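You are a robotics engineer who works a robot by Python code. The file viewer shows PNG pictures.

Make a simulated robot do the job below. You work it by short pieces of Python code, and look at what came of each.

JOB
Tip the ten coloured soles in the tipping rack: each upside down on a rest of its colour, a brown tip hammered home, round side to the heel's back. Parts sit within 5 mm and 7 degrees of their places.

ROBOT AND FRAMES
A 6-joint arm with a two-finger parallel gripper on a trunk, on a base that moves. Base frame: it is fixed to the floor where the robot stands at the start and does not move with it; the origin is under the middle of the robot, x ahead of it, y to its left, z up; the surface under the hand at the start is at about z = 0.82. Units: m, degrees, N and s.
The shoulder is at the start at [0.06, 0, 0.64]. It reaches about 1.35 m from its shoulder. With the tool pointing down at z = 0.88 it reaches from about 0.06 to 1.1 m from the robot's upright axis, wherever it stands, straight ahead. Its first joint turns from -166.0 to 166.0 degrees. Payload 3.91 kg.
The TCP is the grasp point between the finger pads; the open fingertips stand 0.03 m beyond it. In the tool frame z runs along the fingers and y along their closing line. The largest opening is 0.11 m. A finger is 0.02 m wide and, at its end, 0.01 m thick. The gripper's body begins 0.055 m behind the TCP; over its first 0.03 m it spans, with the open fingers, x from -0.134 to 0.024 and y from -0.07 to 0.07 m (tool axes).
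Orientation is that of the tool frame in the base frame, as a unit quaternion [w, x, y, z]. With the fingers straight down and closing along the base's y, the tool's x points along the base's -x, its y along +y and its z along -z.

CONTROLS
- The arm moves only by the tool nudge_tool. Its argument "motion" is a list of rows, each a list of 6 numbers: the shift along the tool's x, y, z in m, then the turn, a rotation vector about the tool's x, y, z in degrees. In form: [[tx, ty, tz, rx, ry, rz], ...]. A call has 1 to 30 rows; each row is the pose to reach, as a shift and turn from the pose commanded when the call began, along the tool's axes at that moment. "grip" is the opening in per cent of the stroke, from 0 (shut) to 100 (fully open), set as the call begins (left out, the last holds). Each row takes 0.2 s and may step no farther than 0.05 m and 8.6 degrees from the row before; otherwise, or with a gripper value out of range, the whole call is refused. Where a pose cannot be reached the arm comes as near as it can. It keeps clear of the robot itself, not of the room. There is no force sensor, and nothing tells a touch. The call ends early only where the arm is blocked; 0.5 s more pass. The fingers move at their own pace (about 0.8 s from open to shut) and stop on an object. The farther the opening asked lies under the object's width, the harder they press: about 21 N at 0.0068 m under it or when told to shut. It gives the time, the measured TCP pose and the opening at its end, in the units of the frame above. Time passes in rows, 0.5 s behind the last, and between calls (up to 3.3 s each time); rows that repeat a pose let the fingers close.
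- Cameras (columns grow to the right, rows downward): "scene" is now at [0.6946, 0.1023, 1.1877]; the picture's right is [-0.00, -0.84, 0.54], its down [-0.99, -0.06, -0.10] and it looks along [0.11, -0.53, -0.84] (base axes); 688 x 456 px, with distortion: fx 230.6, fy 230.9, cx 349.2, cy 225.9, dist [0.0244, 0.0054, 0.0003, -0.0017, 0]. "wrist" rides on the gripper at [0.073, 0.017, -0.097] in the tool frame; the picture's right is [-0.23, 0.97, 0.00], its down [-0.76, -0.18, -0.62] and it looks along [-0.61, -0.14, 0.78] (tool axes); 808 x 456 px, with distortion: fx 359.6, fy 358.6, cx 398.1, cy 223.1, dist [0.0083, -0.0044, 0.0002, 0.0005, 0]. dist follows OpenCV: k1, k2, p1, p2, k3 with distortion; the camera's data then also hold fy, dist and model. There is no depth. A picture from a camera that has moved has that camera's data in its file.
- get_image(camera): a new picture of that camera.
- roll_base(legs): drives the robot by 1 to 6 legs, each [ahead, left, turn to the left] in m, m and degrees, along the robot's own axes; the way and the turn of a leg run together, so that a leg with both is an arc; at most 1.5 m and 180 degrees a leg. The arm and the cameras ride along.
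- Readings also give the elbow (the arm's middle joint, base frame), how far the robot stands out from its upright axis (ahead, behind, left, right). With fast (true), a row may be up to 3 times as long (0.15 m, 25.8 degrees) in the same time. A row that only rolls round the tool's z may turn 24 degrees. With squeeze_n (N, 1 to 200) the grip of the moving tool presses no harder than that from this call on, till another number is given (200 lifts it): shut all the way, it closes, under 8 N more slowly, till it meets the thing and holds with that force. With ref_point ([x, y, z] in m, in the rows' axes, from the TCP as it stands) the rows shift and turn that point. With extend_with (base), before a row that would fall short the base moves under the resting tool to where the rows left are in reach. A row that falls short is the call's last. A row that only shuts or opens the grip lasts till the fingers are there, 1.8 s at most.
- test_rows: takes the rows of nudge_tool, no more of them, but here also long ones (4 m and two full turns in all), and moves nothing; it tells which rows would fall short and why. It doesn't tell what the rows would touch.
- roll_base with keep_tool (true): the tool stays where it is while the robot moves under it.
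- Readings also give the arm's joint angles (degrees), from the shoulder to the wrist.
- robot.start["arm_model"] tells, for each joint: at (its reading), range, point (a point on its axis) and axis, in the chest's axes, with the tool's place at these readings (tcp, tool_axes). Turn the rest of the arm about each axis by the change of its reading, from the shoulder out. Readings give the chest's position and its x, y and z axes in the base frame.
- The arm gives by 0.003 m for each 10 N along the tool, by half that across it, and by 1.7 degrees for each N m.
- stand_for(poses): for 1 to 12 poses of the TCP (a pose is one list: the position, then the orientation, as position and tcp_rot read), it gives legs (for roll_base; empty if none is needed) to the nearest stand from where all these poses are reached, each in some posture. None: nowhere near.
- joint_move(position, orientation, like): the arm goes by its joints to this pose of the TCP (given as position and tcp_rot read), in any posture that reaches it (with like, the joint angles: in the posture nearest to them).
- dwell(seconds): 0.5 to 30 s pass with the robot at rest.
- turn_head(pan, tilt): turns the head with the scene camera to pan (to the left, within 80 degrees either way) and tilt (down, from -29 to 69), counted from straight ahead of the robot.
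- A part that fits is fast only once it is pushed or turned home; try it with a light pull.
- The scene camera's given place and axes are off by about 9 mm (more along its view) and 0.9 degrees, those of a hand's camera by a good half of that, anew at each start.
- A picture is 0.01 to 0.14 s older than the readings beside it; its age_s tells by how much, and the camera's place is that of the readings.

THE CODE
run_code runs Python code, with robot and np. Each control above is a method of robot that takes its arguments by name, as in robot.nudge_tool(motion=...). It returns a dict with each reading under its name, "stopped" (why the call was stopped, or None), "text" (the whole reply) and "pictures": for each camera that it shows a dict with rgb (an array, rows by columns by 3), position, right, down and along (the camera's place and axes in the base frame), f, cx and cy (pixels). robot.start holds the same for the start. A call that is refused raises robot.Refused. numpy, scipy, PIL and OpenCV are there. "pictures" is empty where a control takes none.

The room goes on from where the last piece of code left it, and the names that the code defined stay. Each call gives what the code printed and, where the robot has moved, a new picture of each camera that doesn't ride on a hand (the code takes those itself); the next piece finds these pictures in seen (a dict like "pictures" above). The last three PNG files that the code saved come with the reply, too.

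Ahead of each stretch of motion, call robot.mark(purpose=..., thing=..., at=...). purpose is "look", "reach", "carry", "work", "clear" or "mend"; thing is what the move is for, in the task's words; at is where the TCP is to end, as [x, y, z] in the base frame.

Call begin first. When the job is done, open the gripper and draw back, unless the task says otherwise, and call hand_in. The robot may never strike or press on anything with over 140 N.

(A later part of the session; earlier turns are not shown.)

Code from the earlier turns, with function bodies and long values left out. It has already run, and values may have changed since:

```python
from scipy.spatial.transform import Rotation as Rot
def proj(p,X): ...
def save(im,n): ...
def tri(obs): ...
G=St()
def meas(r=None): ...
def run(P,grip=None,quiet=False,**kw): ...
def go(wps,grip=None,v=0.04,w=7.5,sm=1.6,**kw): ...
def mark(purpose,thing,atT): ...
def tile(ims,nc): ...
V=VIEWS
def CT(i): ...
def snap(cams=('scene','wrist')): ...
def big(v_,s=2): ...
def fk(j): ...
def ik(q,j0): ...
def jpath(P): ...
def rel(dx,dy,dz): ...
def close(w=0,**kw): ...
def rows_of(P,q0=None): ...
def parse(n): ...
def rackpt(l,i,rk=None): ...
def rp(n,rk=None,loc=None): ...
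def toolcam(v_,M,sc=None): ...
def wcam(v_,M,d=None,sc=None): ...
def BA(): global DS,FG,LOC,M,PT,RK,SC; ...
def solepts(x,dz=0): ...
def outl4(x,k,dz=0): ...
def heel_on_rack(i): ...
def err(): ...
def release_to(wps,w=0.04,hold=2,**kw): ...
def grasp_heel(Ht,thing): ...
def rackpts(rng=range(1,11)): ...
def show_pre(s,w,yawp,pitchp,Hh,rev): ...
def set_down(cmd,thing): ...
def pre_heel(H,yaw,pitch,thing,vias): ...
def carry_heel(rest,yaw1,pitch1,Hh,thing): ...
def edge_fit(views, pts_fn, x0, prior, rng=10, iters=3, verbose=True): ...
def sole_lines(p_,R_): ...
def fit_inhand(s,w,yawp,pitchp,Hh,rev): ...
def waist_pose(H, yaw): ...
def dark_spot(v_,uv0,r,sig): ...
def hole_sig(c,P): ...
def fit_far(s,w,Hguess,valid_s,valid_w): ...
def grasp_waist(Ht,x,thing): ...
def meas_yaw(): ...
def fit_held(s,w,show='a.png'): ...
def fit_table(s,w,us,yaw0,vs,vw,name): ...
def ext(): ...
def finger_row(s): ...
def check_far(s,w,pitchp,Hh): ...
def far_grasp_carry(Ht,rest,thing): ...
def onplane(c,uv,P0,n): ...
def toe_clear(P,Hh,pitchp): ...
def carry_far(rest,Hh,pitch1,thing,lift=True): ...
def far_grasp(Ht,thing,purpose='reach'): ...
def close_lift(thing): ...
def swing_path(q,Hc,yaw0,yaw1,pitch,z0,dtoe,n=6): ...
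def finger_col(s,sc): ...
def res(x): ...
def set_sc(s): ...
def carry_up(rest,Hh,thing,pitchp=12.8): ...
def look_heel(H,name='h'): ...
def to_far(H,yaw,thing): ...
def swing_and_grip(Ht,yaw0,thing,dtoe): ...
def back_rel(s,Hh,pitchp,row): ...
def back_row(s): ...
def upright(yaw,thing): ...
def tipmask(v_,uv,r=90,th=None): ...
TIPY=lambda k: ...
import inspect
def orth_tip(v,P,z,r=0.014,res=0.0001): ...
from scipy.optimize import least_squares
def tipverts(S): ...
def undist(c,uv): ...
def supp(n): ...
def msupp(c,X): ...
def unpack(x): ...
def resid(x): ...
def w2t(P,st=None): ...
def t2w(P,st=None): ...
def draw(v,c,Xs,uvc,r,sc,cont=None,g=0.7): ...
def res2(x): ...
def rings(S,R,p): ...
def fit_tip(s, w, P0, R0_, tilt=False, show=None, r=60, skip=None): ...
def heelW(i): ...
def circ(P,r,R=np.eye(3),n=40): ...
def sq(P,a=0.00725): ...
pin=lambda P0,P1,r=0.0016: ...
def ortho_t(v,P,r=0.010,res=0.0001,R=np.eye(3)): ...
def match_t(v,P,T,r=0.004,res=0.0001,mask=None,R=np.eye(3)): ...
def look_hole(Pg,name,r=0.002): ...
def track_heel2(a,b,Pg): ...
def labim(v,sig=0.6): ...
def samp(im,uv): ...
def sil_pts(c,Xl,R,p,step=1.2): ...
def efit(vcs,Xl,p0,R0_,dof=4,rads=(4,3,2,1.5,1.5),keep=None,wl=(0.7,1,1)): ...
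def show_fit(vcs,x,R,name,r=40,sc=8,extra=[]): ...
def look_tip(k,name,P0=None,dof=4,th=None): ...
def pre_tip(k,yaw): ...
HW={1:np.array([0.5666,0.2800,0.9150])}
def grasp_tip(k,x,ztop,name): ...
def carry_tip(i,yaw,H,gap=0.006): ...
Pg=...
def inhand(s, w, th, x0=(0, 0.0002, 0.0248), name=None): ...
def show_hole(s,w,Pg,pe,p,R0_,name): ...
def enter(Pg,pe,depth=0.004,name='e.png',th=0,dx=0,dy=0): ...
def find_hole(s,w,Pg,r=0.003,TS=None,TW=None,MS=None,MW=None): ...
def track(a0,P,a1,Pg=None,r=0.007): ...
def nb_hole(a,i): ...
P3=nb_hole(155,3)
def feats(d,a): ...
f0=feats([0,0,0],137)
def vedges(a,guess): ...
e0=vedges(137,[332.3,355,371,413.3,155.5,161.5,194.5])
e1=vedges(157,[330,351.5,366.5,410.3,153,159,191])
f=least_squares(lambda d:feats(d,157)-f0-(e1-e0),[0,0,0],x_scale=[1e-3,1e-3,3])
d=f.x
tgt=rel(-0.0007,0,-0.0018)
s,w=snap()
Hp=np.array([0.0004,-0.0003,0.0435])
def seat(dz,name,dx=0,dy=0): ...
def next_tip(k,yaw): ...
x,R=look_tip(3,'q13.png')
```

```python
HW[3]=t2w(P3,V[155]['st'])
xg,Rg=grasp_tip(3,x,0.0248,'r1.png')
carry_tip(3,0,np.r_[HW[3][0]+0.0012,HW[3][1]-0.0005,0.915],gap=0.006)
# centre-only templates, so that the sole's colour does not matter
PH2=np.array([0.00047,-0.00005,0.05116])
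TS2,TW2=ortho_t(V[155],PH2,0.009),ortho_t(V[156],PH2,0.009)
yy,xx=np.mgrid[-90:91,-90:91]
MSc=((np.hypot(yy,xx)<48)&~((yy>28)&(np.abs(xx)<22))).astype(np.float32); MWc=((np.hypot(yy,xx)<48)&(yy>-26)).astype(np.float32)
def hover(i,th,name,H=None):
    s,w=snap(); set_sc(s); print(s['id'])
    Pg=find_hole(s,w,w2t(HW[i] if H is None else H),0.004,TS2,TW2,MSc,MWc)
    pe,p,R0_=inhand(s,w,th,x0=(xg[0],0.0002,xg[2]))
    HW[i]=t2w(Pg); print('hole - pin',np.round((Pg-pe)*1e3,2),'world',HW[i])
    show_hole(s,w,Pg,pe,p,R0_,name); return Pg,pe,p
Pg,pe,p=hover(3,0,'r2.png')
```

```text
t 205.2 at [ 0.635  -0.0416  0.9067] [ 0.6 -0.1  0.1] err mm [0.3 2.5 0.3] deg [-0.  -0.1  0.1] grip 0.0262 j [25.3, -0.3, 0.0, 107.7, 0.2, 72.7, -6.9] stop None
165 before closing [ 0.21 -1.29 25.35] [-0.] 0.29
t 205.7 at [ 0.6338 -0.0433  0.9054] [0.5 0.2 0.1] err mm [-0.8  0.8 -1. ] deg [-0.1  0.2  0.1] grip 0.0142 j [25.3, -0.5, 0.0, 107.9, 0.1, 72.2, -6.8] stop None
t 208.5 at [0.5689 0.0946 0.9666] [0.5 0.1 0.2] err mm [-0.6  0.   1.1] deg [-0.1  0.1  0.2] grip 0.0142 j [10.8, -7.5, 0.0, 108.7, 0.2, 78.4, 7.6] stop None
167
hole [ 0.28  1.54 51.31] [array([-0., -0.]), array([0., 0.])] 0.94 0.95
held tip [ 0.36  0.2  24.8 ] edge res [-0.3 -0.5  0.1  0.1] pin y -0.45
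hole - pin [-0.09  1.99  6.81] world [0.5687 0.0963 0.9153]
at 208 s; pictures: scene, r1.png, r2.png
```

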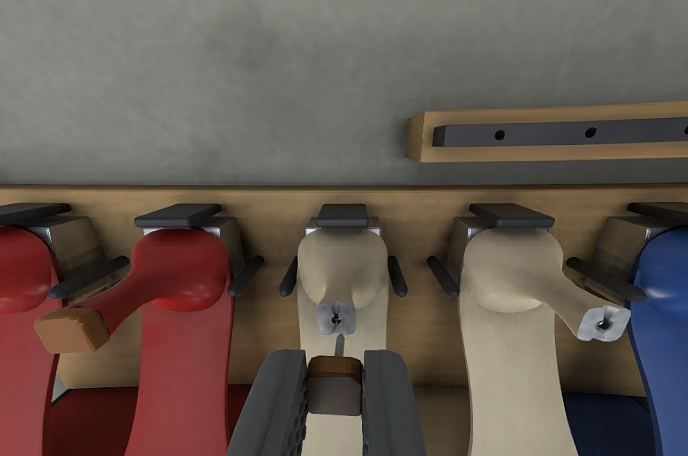

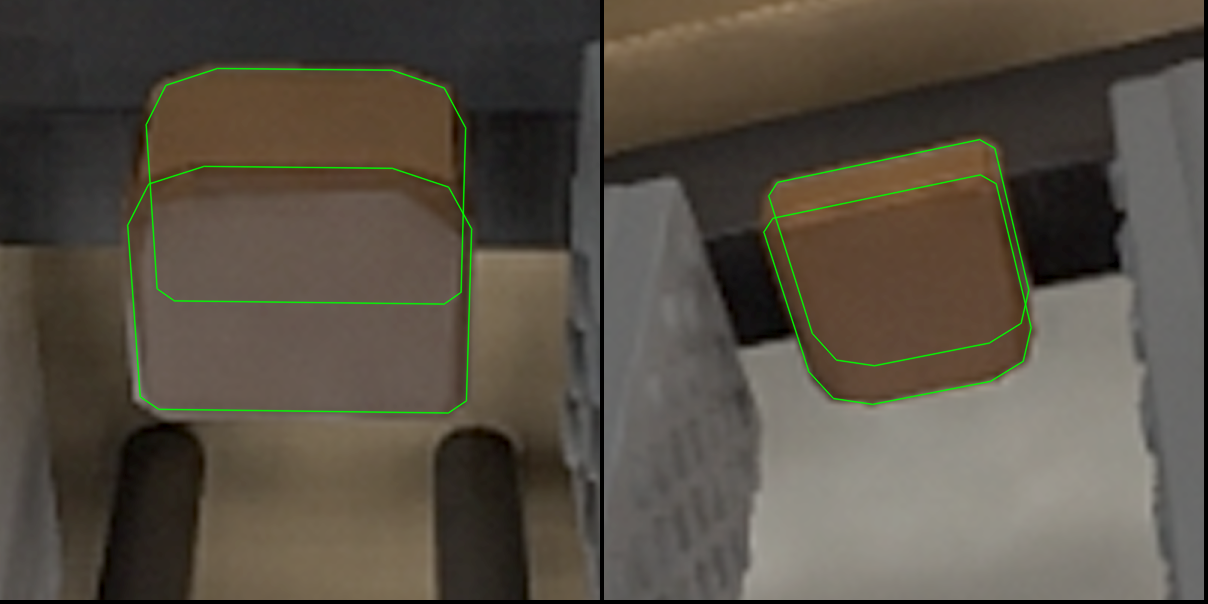

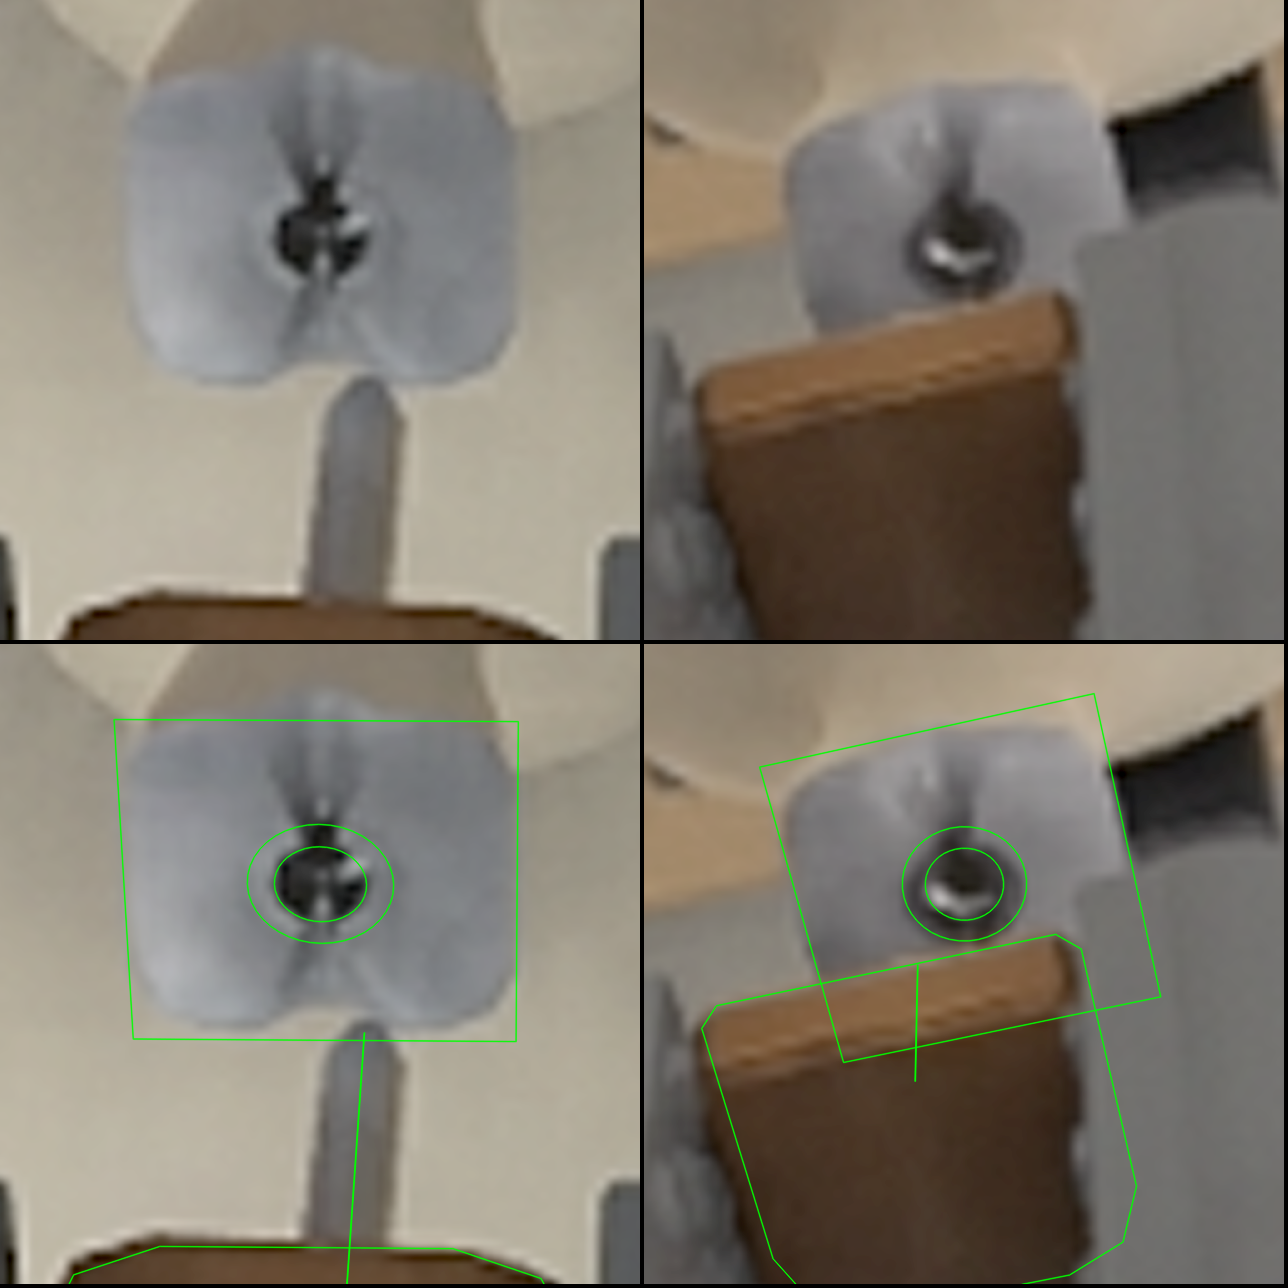

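```python
def state(th,name,Pg0):
    s,w=snap(); set_sc(s); print(s['id'])
    Pg=find_hole(s,w,Pg0,0.003,TSo,TWo,MSo,MWo)
    pe,p,R0_=inhand(s,w,th,x0=(xg[0],0.0002,xg[2])); print('hole - pin',np.round((Pg-pe)*1e3,2))
    show_hole(s,w,Pg,pe,p,R0_,name); return Pg,pe,p
def own_templates(Pg,a=None):
    global TSo,TWo,MSo,MWo
    a=V[-2]['id'] if a is None else a
    TSo,TWo=ortho_t(V[a],Pg,0.009),ortho_t(V[a+1],Pg,0.009)
    MSo=(~((yy>-35)&(np.abs(xx)<22))&(yy<45)).astype(np.float32); MWo=((yy>32)&(xx>-55)).astype(np.float32)
def enter(Pg,pe,depth=0.0025,dx=0,dy=0):
    d=Pg-pe; tgt=rel(d[0]+dx,d[1]+dy,d[2]+depth); mid=tgt.copy(); mid[2]+=depth+min(0.003,d[2]*0.5)
    mark('work','brown tip',tgt-np.r_[0,0,0.01,0,0,0])
    z0=meas()[0][2]
    go([mid,tgt],v=0.004,sm=0.8)
    print('sank',round((z0-meas()[0][2])*1e3,1),'of',round((d[2]+depth)*1e3,1))
own_templates(Pg); enter(Pg,pe)
Pg,pe,p=state(0,'r3.png',pe-[0,0,0.0015])
```

```text
t 209.4 at [0.568  0.0978 0.9589] [0.7 0.2 0.1] err mm [-1.5  1.2  2.7] deg [0.1 0.2 0.1] grip 0.0142 j [10.4, -7.4, 0.0, 109.3, 0.1, 77.7, 8.0] stop None
sank 7.7 of 9.3
169
hole [-0.38 -1.36 44.65] [array([0., 0.]), array([0., 0.])] 0.84 0.78
held tip [ 0.42  0.2  24.83] edge res [-0.3 -0.7 -0.2 -0.1] pin y -0.4
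hole - pin [-0.8  -0.96  0.12]
at 209 s; pictures: scene, r3.png
```

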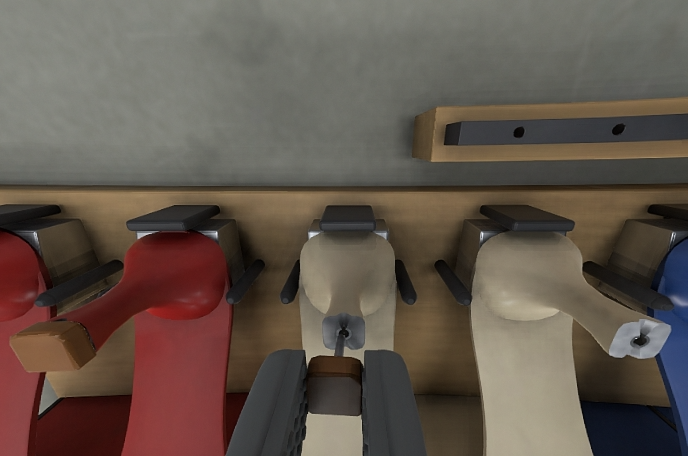

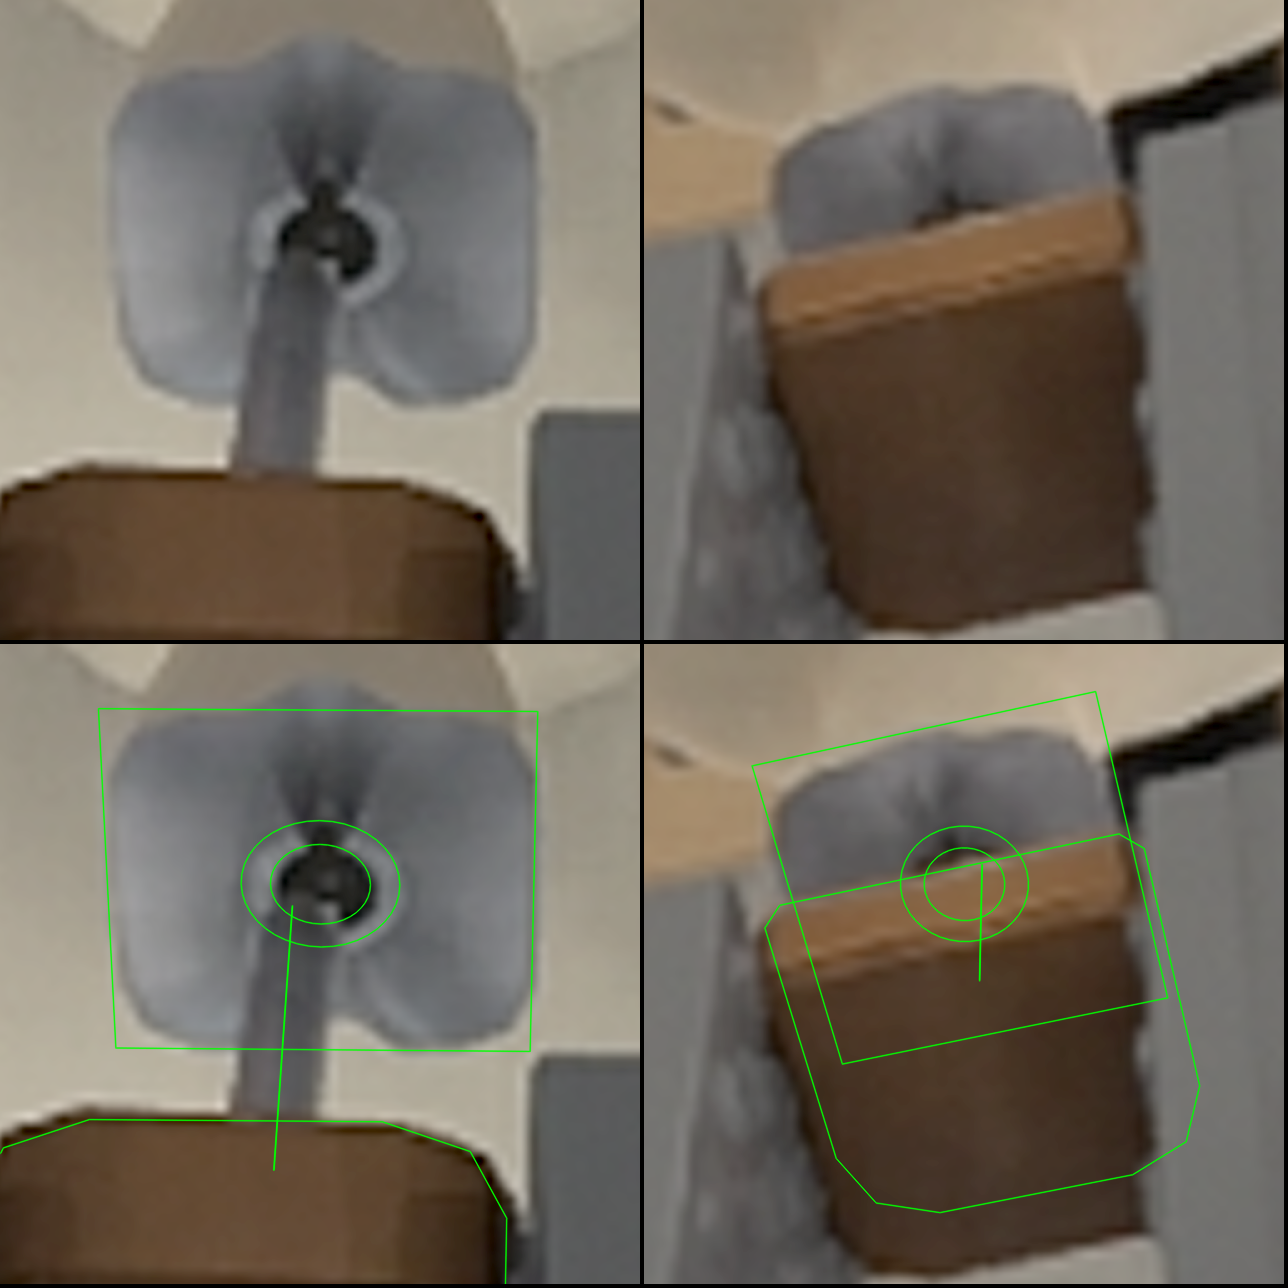

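```python
def slide(Pg,pe,over=0.0005,dz=0.0):
    d=(Pg-pe)[:2]; n=np.linalg.norm(d); d=d*(n+over)/n
    z0=meas()[0][2]
    run([rel(d[0]*f,d[1]*f,dz) for f in (0.5,1.0)]); print('sank',round((z0-meas()[0][2])*1e3,1))
slide(Pg,pe,dz=-0.0005)
Pg,pe,p=state(0,'r4.png',pe-[0,0,0.0015])
```

```text
t 210.4 at [0.57   0.0951 0.9572] [0.7 0.2 0.3] err mm [-0.7 -0.   0.5] deg [0.1 0.2 0.3] grip 0.0142 j [10.7, -7.3, 0.0, 109.4, 0.2, 77.6, 7.7] stop None
sank 1.7
171
hole [ 0.98  0.11 42.92] [array([-0.2, -0. ]), array([-0.1,  0. ])] 0.81 0.76
held tip [ 0.43  0.2  24.84] edge res [-0.3 -0.6 -0.2 -0. ] pin y -0.1
hole - pin [ 0.55  0.21 -1.62]
at 210 s; pictures: scene, r4.png
```

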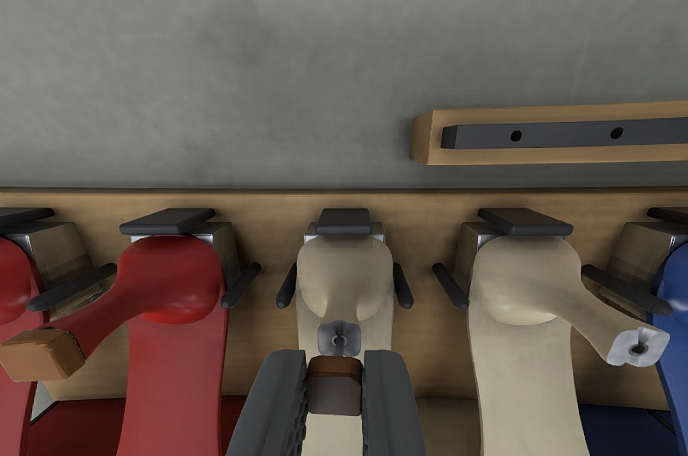

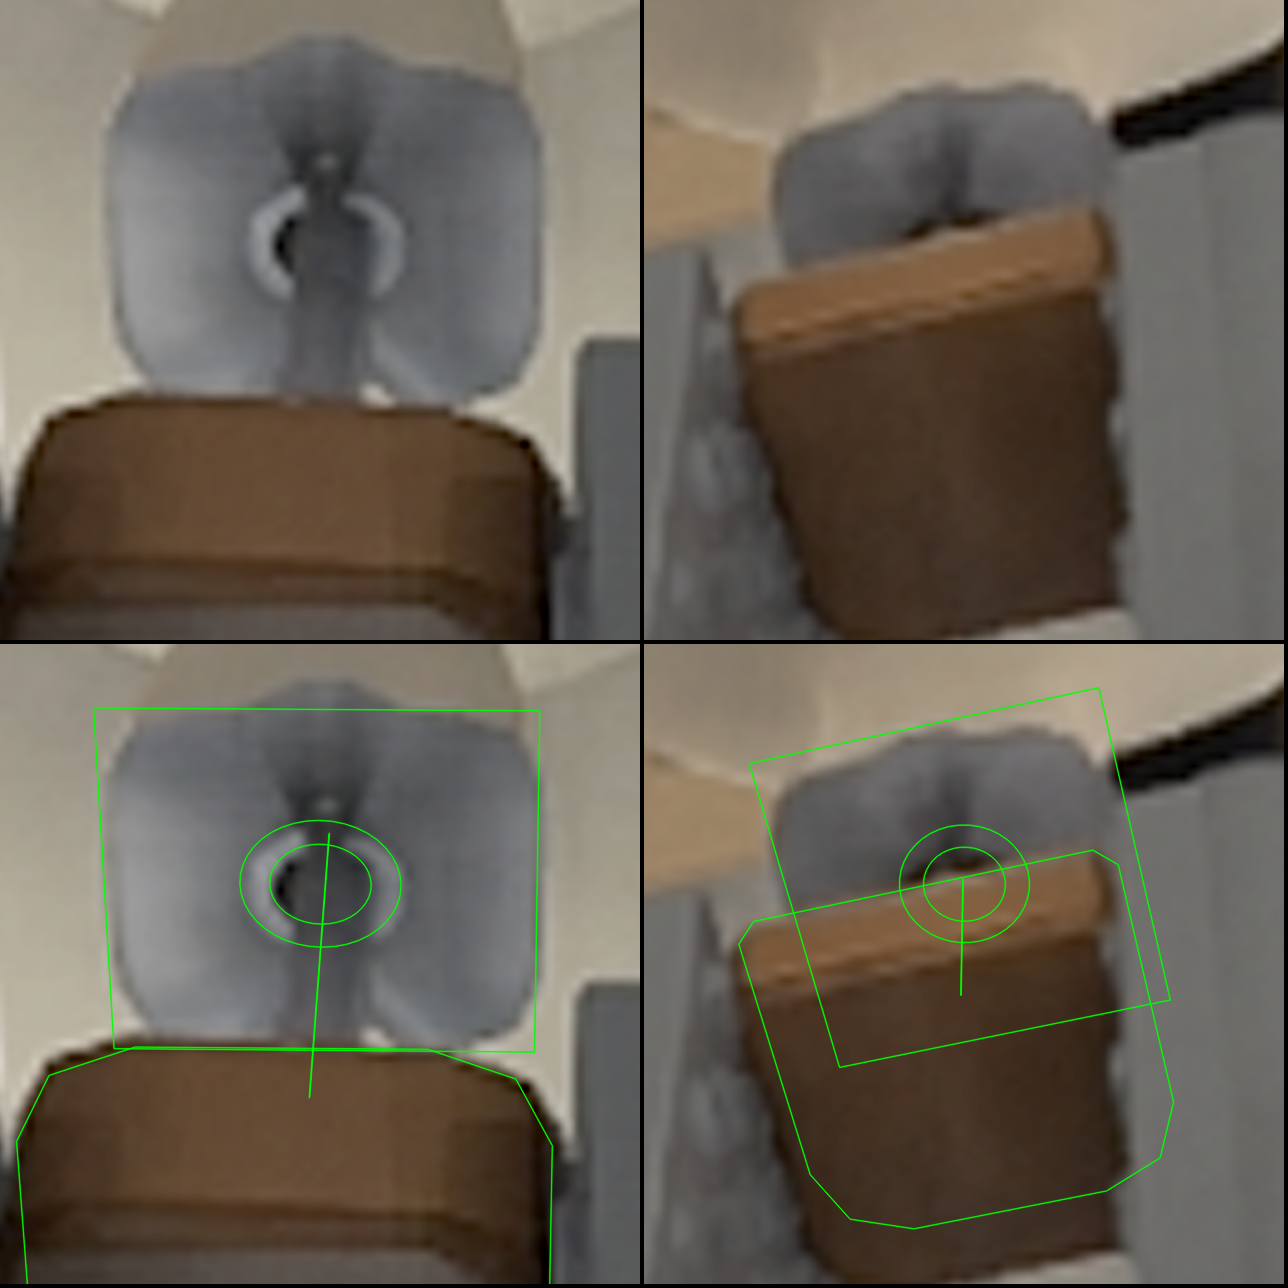

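```python
def seat2(Pg,pe,p,name,gap=0.0017):
    d=Pg-pe; dz=Pg[2]-(max(p[2],0.0247)+0.005+gap)
    z0=meas()[0][2]; tgt=rel(d[0]*0.8,d[1]*0.8,dz); mid=tgt.copy(); mid[2]+=dz*0.8; mark('work','brown tip',tgt)
    go([mid,tgt],v=0.006,sm=0.8); sank=z0-meas()[0][2]; print('sank',round(sank*1e3,1),'of',round(dz*1e3,1))
    s,w=snap(); set_sc(s); Hp=np.array([0,0,0.032])
    save(tile([draw(v,CT(v),[],proj(CT(v),Hp),45,7,g=0.7) for v in (s,w)],2),name)
    assert sank>dz-0.003
seat2(Pg,pe,p,'r5.png')
next_tip(4,-90)
x,R=look_tip(4,'r6.png'); save(tile([V[-2]['rgb'],V[-1]['rgb']],2),'r7.png')
```

```text
t 211.3 at [0.57   0.095  0.9463] [0.7 0.1 0.1] err mm [-0.2 -0.4  1. ] deg [0.1 0.1 0.1] grip 0.0142 j [10.7, -7.1, 0.0, 110.3, 0.1, 76.5, 7.7] stop None
sank 10.9 of 11.4
t 215.9 at [ 0.634  -0.0822  0.9231] [-89.1  -0.3   0. ] err mm [ 0.1 -2.  -1.5] deg [ 0.3 -0.3  0. ] grip 0.0261 j [29.0, -0.3, 0.0, 105.7, 0.3, 74.5, 79.0] stop None
175 mask [ 0.49  0.65 42.43] 3.8 0.81 edge [ 0.83  0.84 42.72] [-3.5] 0.19 world [ 0.6348 -0.0811  0.8804]
at 216 s; pictures: scene, r5.png, r6.png, r7.png
```

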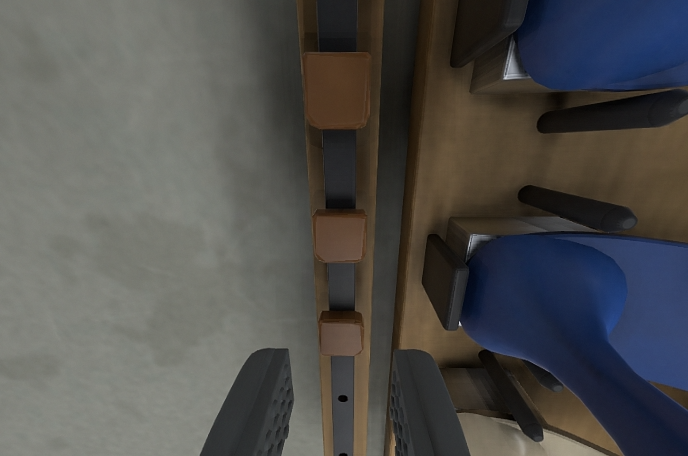

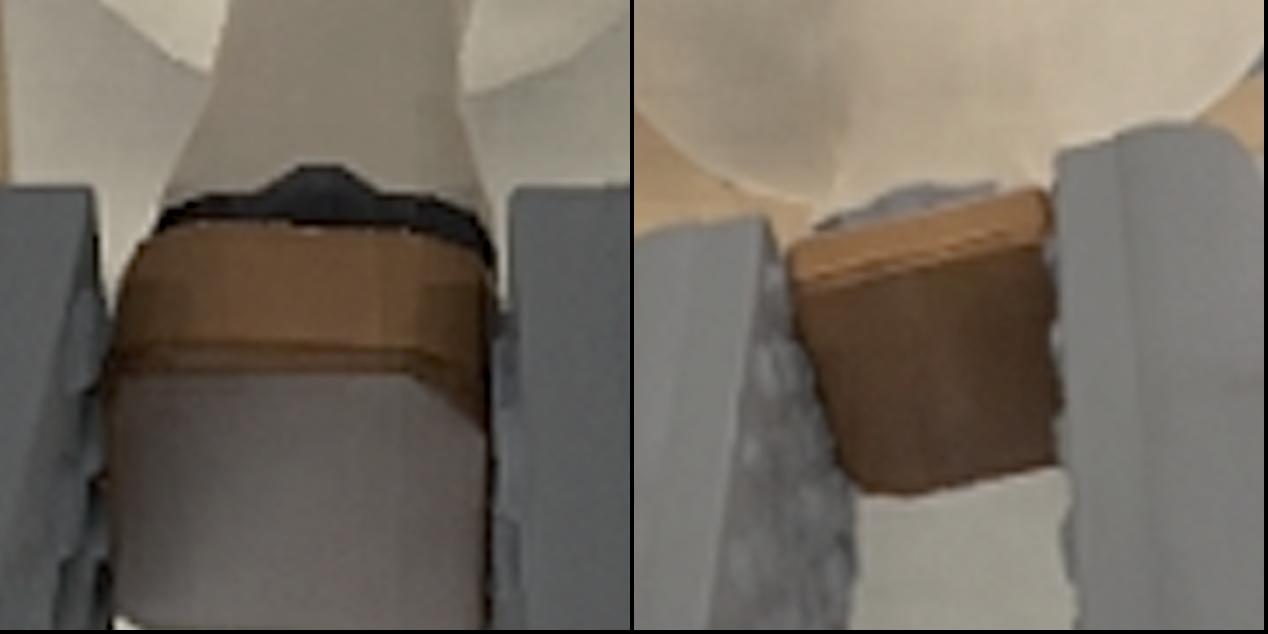

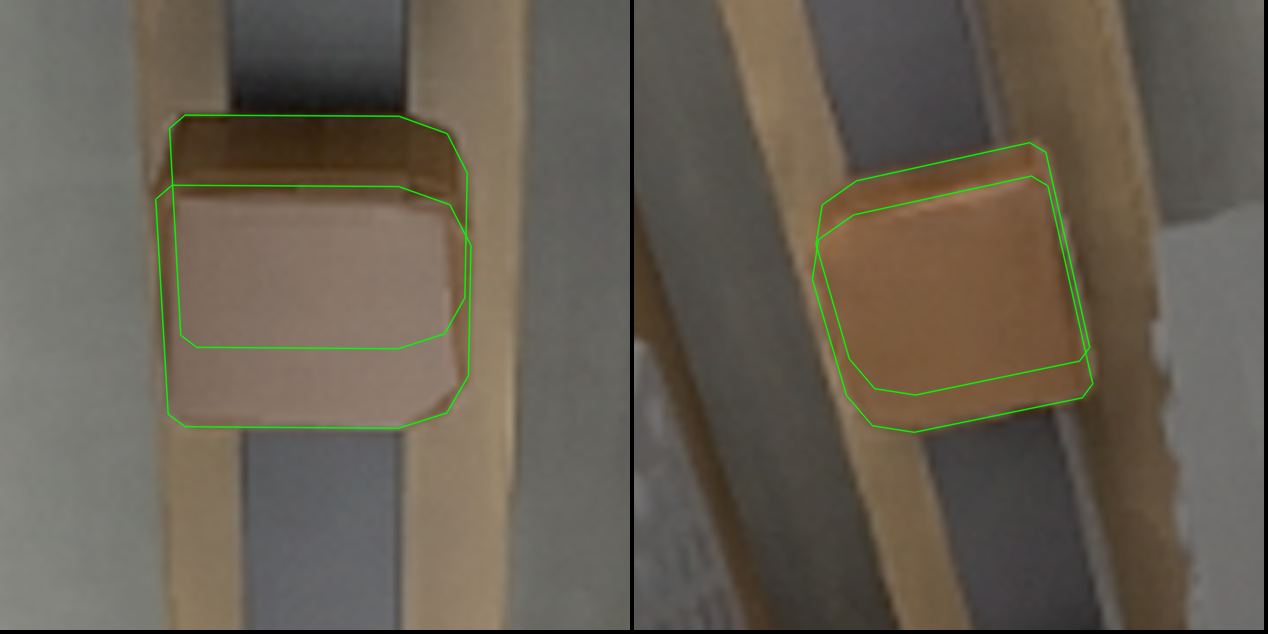

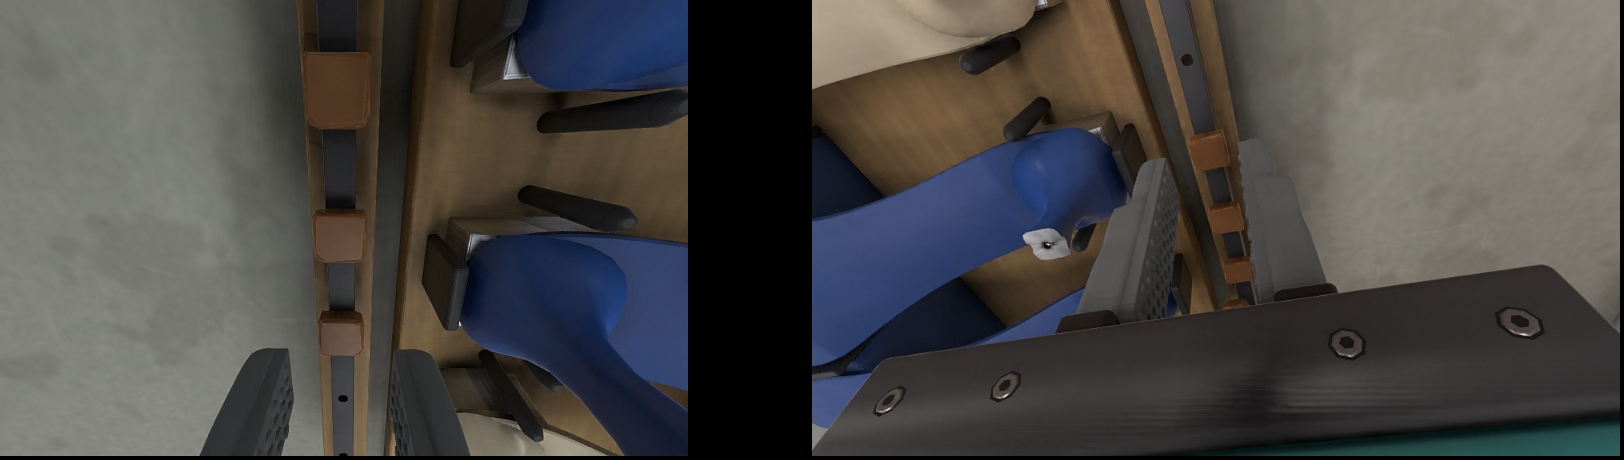

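```python
HW[4]=t2w(nb_hole(167,4),V[167]['st'])
xg,Rg=grasp_tip(4,x,0.0240,'r8.png')
carry_tip(4,90,np.r_[HW[4][0]+0.0012,HW[4][1]-0.0005,0.915],gap=0.005)
s,w=snap(); set_sc(s); print(s['id'])
Pg=find_hole(s,w,w2t(HW[4]),0.004,TS2,TW2,MSc,MWc)
pe,p,R0_=inhand(s,w,-90,x0=(xg[0],0.0002,xg[2])); show_hole(s,w,Pg,pe,p,R0_,'r9.png'); print(np.round((Pg-pe)*1e3,2))
```

```text
heel 4 [-0.0004 -0.0922  0.0508] [array([-0.5, -0.1]), array([-0.2,  0.2])] [0.5701 0.0026 0.9154]
t 216.9 at [ 0.6353 -0.0796  0.9064] [-89.1  -0.2  -0.1] err mm [ 0.8 -0.2  0.5] deg [ 0.3 -0.2 -0.1] grip 0.0261 j [28.9, 0.1, 0.0, 107.2, 0.3, 72.6, 79.2] stop None
177 before closing [-0.64  0.24 24.97] [-0.1] 0.28
t 217.5 at [ 0.6354 -0.0792  0.9061] [-89.6  -0.3  -0.1] err mm [0.9 0.1 0.2] deg [-0.2 -0.3 -0.1] grip 0.0139 j [28.8, 0.2, 0.0, 107.2, 0.3, 72.6, 79.7] stop None
t 223.3 at [0.5709 0.0038 0.9652] [90.3  0.2  0.3] err mm [-0.5  1.7  0.7] deg [-0.3  0.2  0.3] grip 0.0139 j [20.9, -7.7, 0.0, 109.0, 0.2, 78.8, -92.3] stop None
179
hole [ 1.58 -0.01 50.13] [array([-0., -0.]), array([0., 0.])] 0.56 0.66
held tip [-0.72  0.2  24.57] edge res [-0.1 -0.2  0.1  0.2] pin y 3.05
[ 2.3  -3.06  5.86]
at 223 s; pictures: scene, r8.png, r9.png
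```

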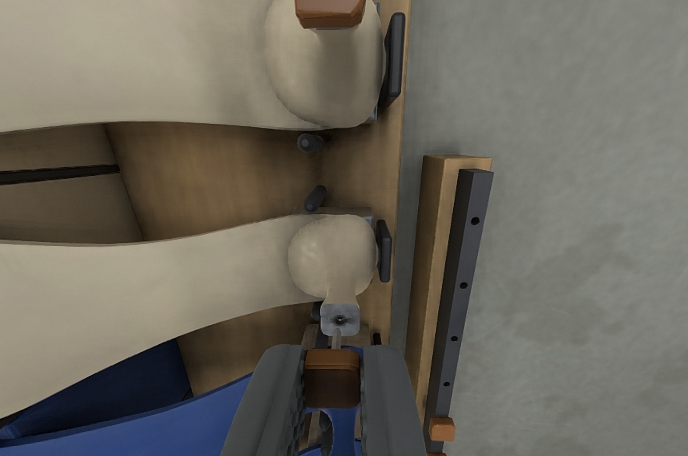

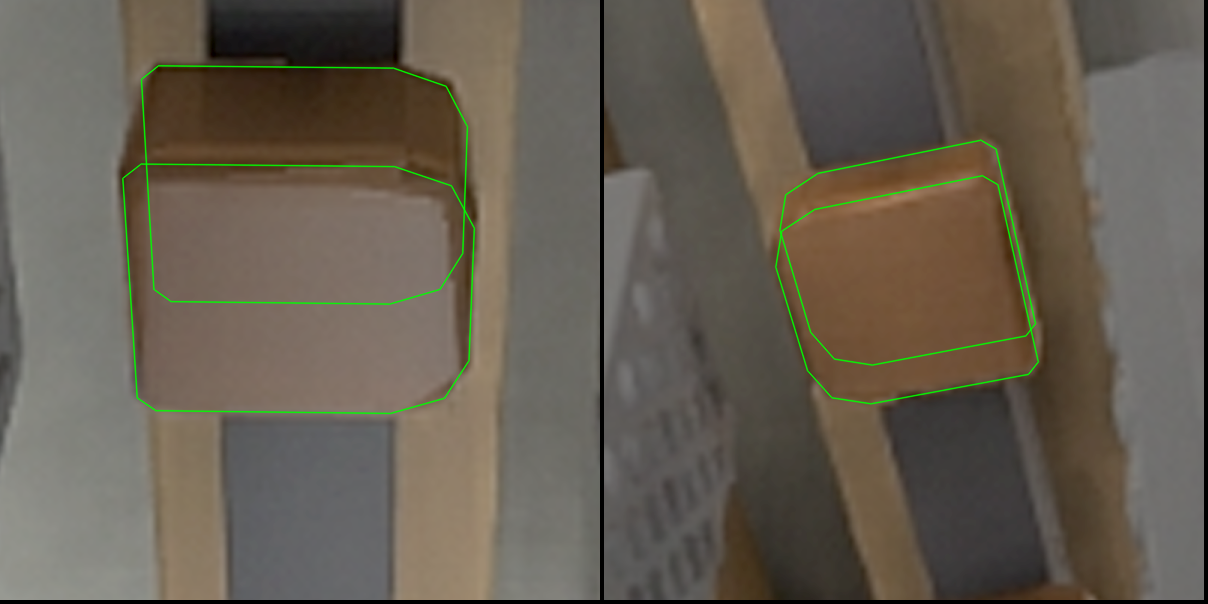

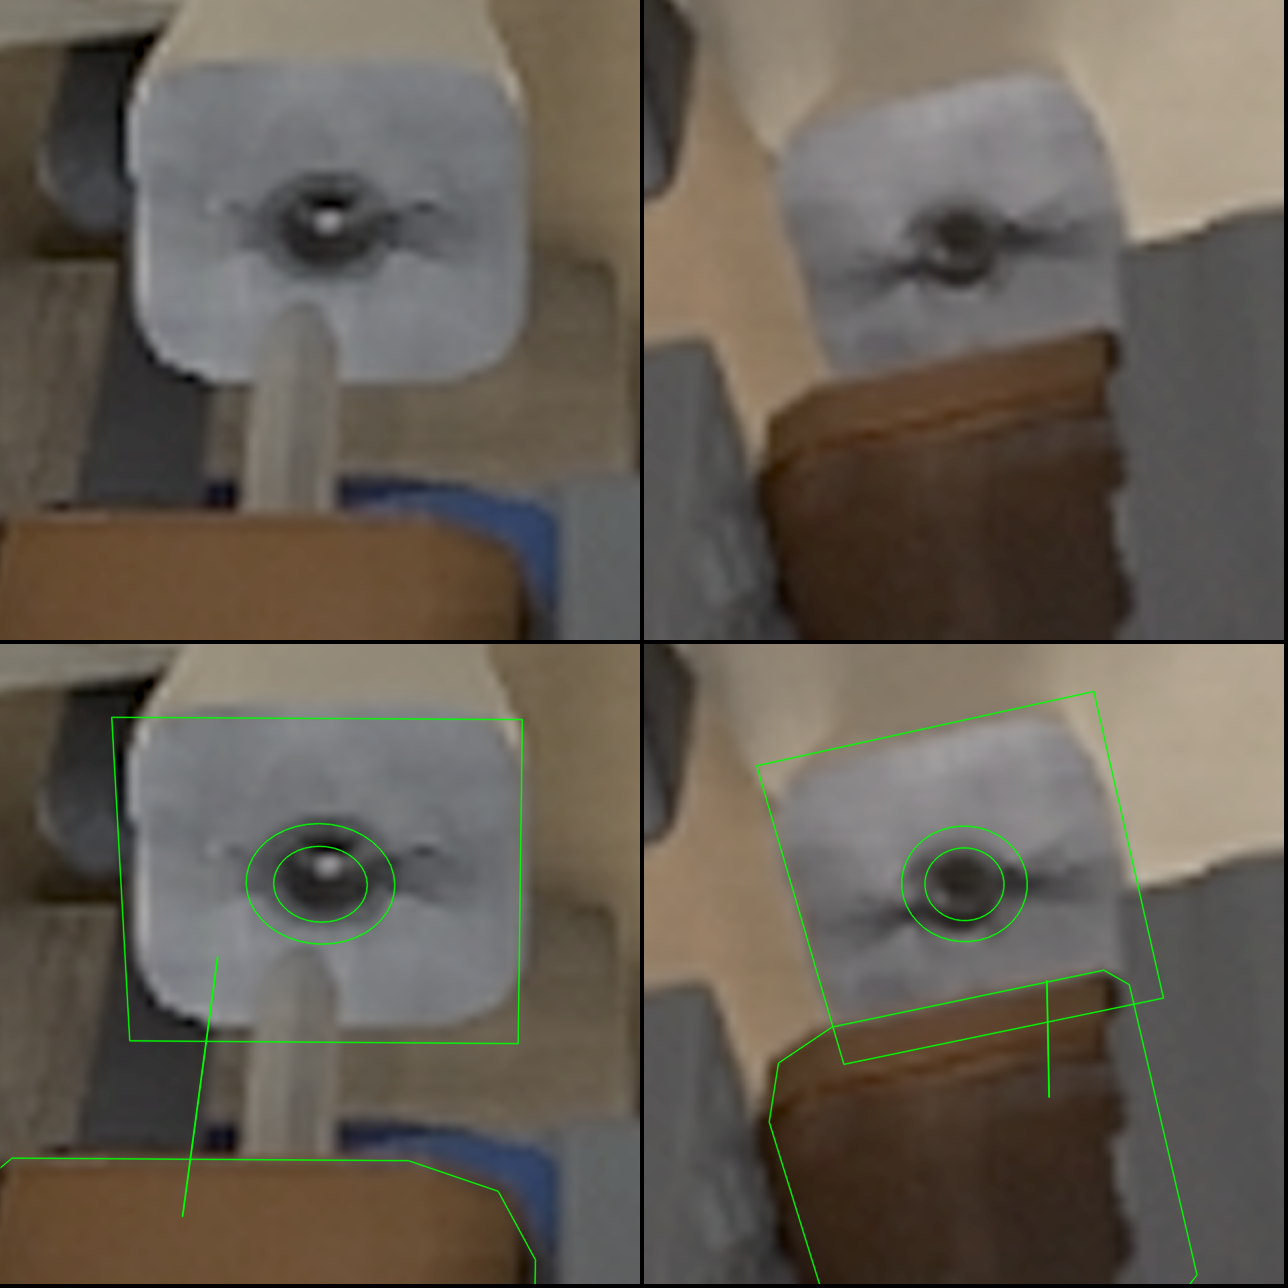

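```python
src=inspect.getsource(inhand).replace("py=yy[int(np.argmax(sc))]","py=yy[int(np.argmax(np.where(np.abs(yy)<0.0011,sc,-1)))]")
exec(src)
def fix(Pg,ds,dw,a=None):
    a=V[-2]['id'] if a is None else a
    P,rs=tri([(CT(a),proj(CT(a),Pg)+np.array(ds)),(CT(a+1),proj(CT(a+1),Pg)+np.array(dw))]); print('fixed',np.round(P*1e3,2),rs); return P
Pg=fix(Pg,(0.8,-1.4),(-1.0,0.5)); pe,p,R0_=inhand(s,w,-90,x0=(xg[0],0.0002,xg[2])); print(np.round((Pg-pe)*1e3,2))
TS90,TW90=ortho_t(s,Pg,0.009),ortho_t(w,Pg,0.009); HW[4]=t2w(Pg)
assert abs(pe[1]-0.00026)<0.0004
own_templates(Pg); enter(Pg,pe)
Pg,pe,p=state(-90,'r10.png',pe-[0,0,0.001])
```

```text
fixed [ 1.27 -0.4  50.47] [array([0.3, 0.1]), array([ 0.3, -0. ])]
held tip [-0.72  0.2  24.57] edge res [-0.1 -0.2  0.1  0.2] pin y 0.15
[ 1.99 -0.55  6.2 ]
t 224.8 at [0.5718 0.0014 0.9564] [90.6  0.3 -0. ] err mm [-0.1  1.3  0.6] deg [ 0.   0.3 -0. ] grip 0.0139 j [21.2, -7.7, 0.0, 109.8, 0.3, 77.6, -93.0] stop None
sank 8.8 of 8.7
181
hole [ 5.23 -0.41 48.48] [array([5.7, 1.1]), array([ 5. , -0.4])] 0.68 0.42
held tip [-0.6   0.2  24.65] edge res [-0.1 -0.2 -0.1 -0. ] pin y 0.2
hole - pin [ 5.83 -0.61  4.13]
at 225 s; pictures: scene, r10.png
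```

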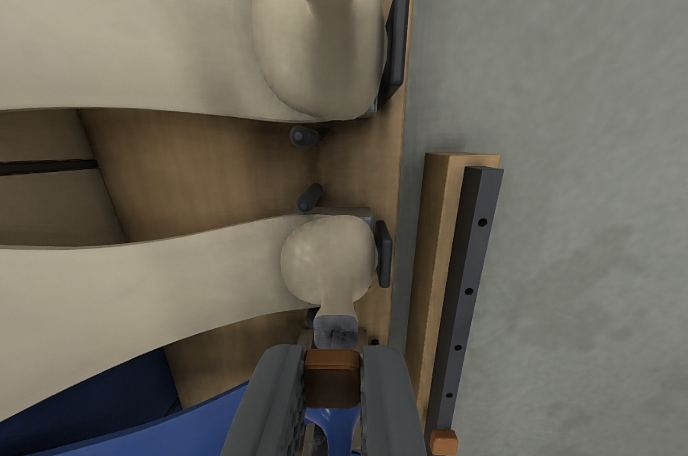

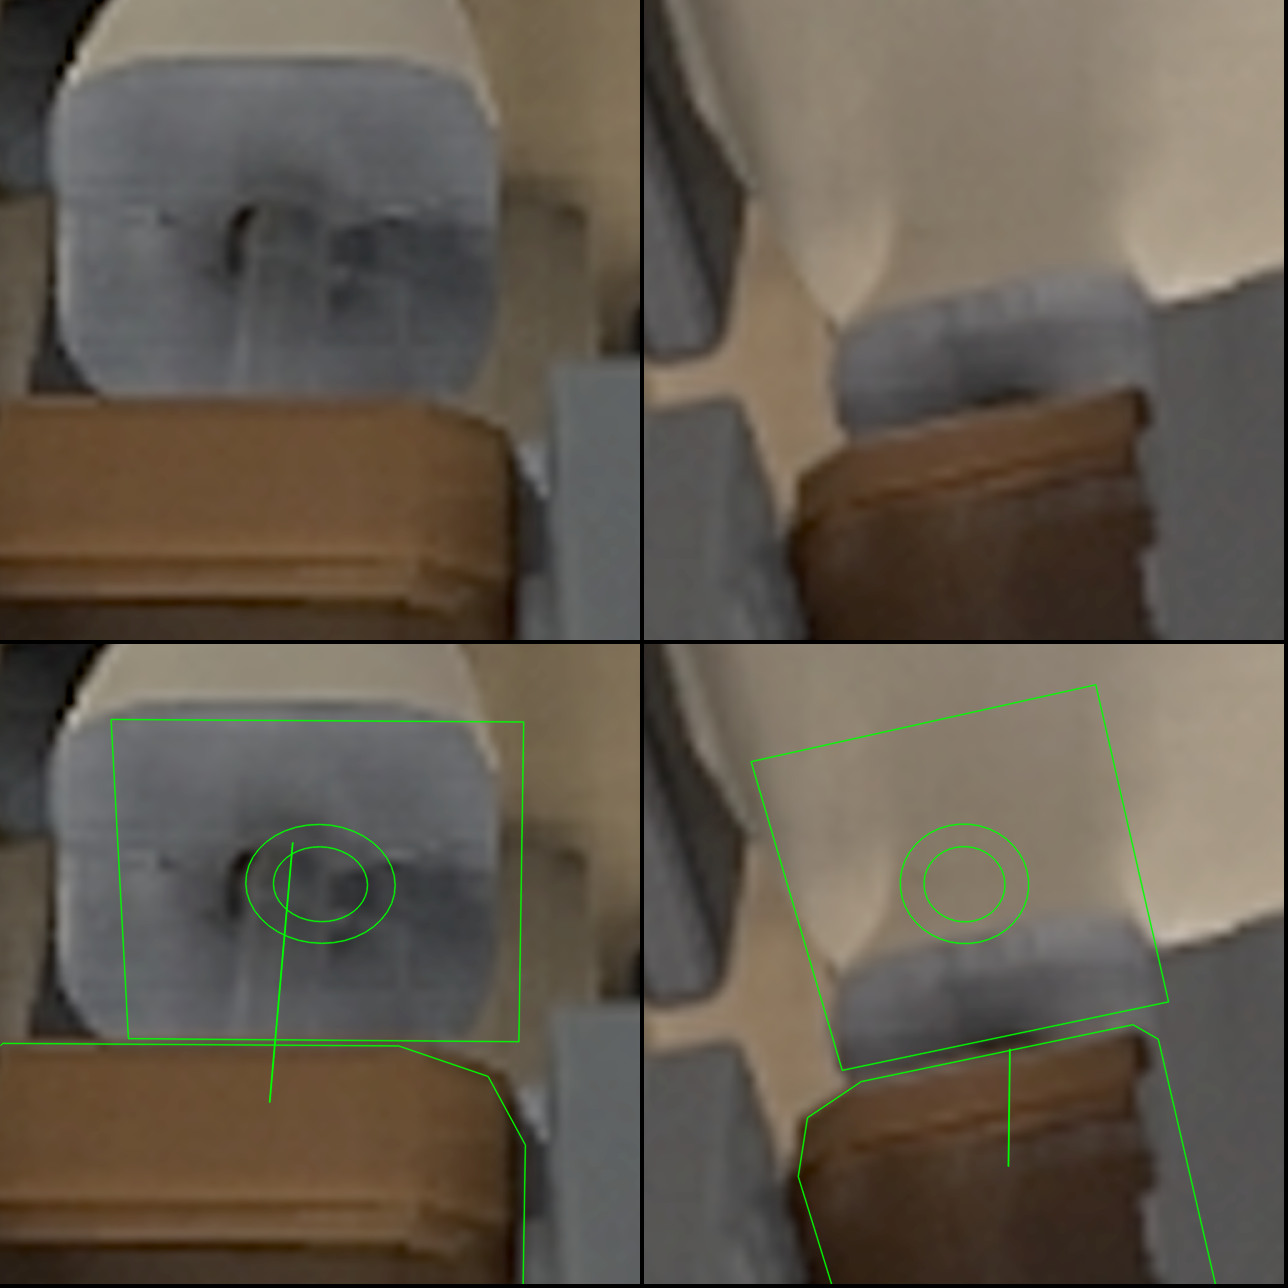

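```python
Pg=fix(Pg,(-4.4,0.3),(3.5,19.7)); print(np.round((Pg-pe)*1e3,2))
assert (Pg-pe)[2]<-0.0013
seat2(np.r_[pe[0],pe[1]+0.0002,Pg[2]],pe,p,'r11.png')
next_tip(5,90)
x,R=look_tip(5,'r12.png'); save(tile([V[-2]['rgb'],V[-1]['rgb']],2),'r13.png')
```

```text
fixed [-0.86  0.15 42.07] [array([1.3, 0.2]), array([ 1. , -0.1])]
[-0.26 -0.05 -2.28]
t 225.8 at [0.5708 0.0015 0.944 ] [90.6  0.3 -0. ] err mm [-1.   1.4 -1.1] deg [ 0.   0.3 -0. ] grip 0.0139 j [21.2, -7.5, 0.0, 110.8, 0.3, 76.4, -93.0] stop None
sank 12.4 of 10.7
t 228.8 at [ 0.6336 -0.1155  0.9247] [90.6  0.3 -0. ] err mm [-0.7  0.8  0.1] deg [ 0.   0.3 -0. ] grip 0.026 j [32.4, 0.3, 0.0, 105.2, 0.3, 74.4, -104.2] stop None
185 mask [ 2.29 -2.66 43.29] -9.0 1.89 edge [ 0.58 -1.95 42.78] [8.4] 0.17 world [ 0.6356 -0.1159  0.8819]
at 229 s; pictures: scene, r11.png, r12.png, r13.png
```

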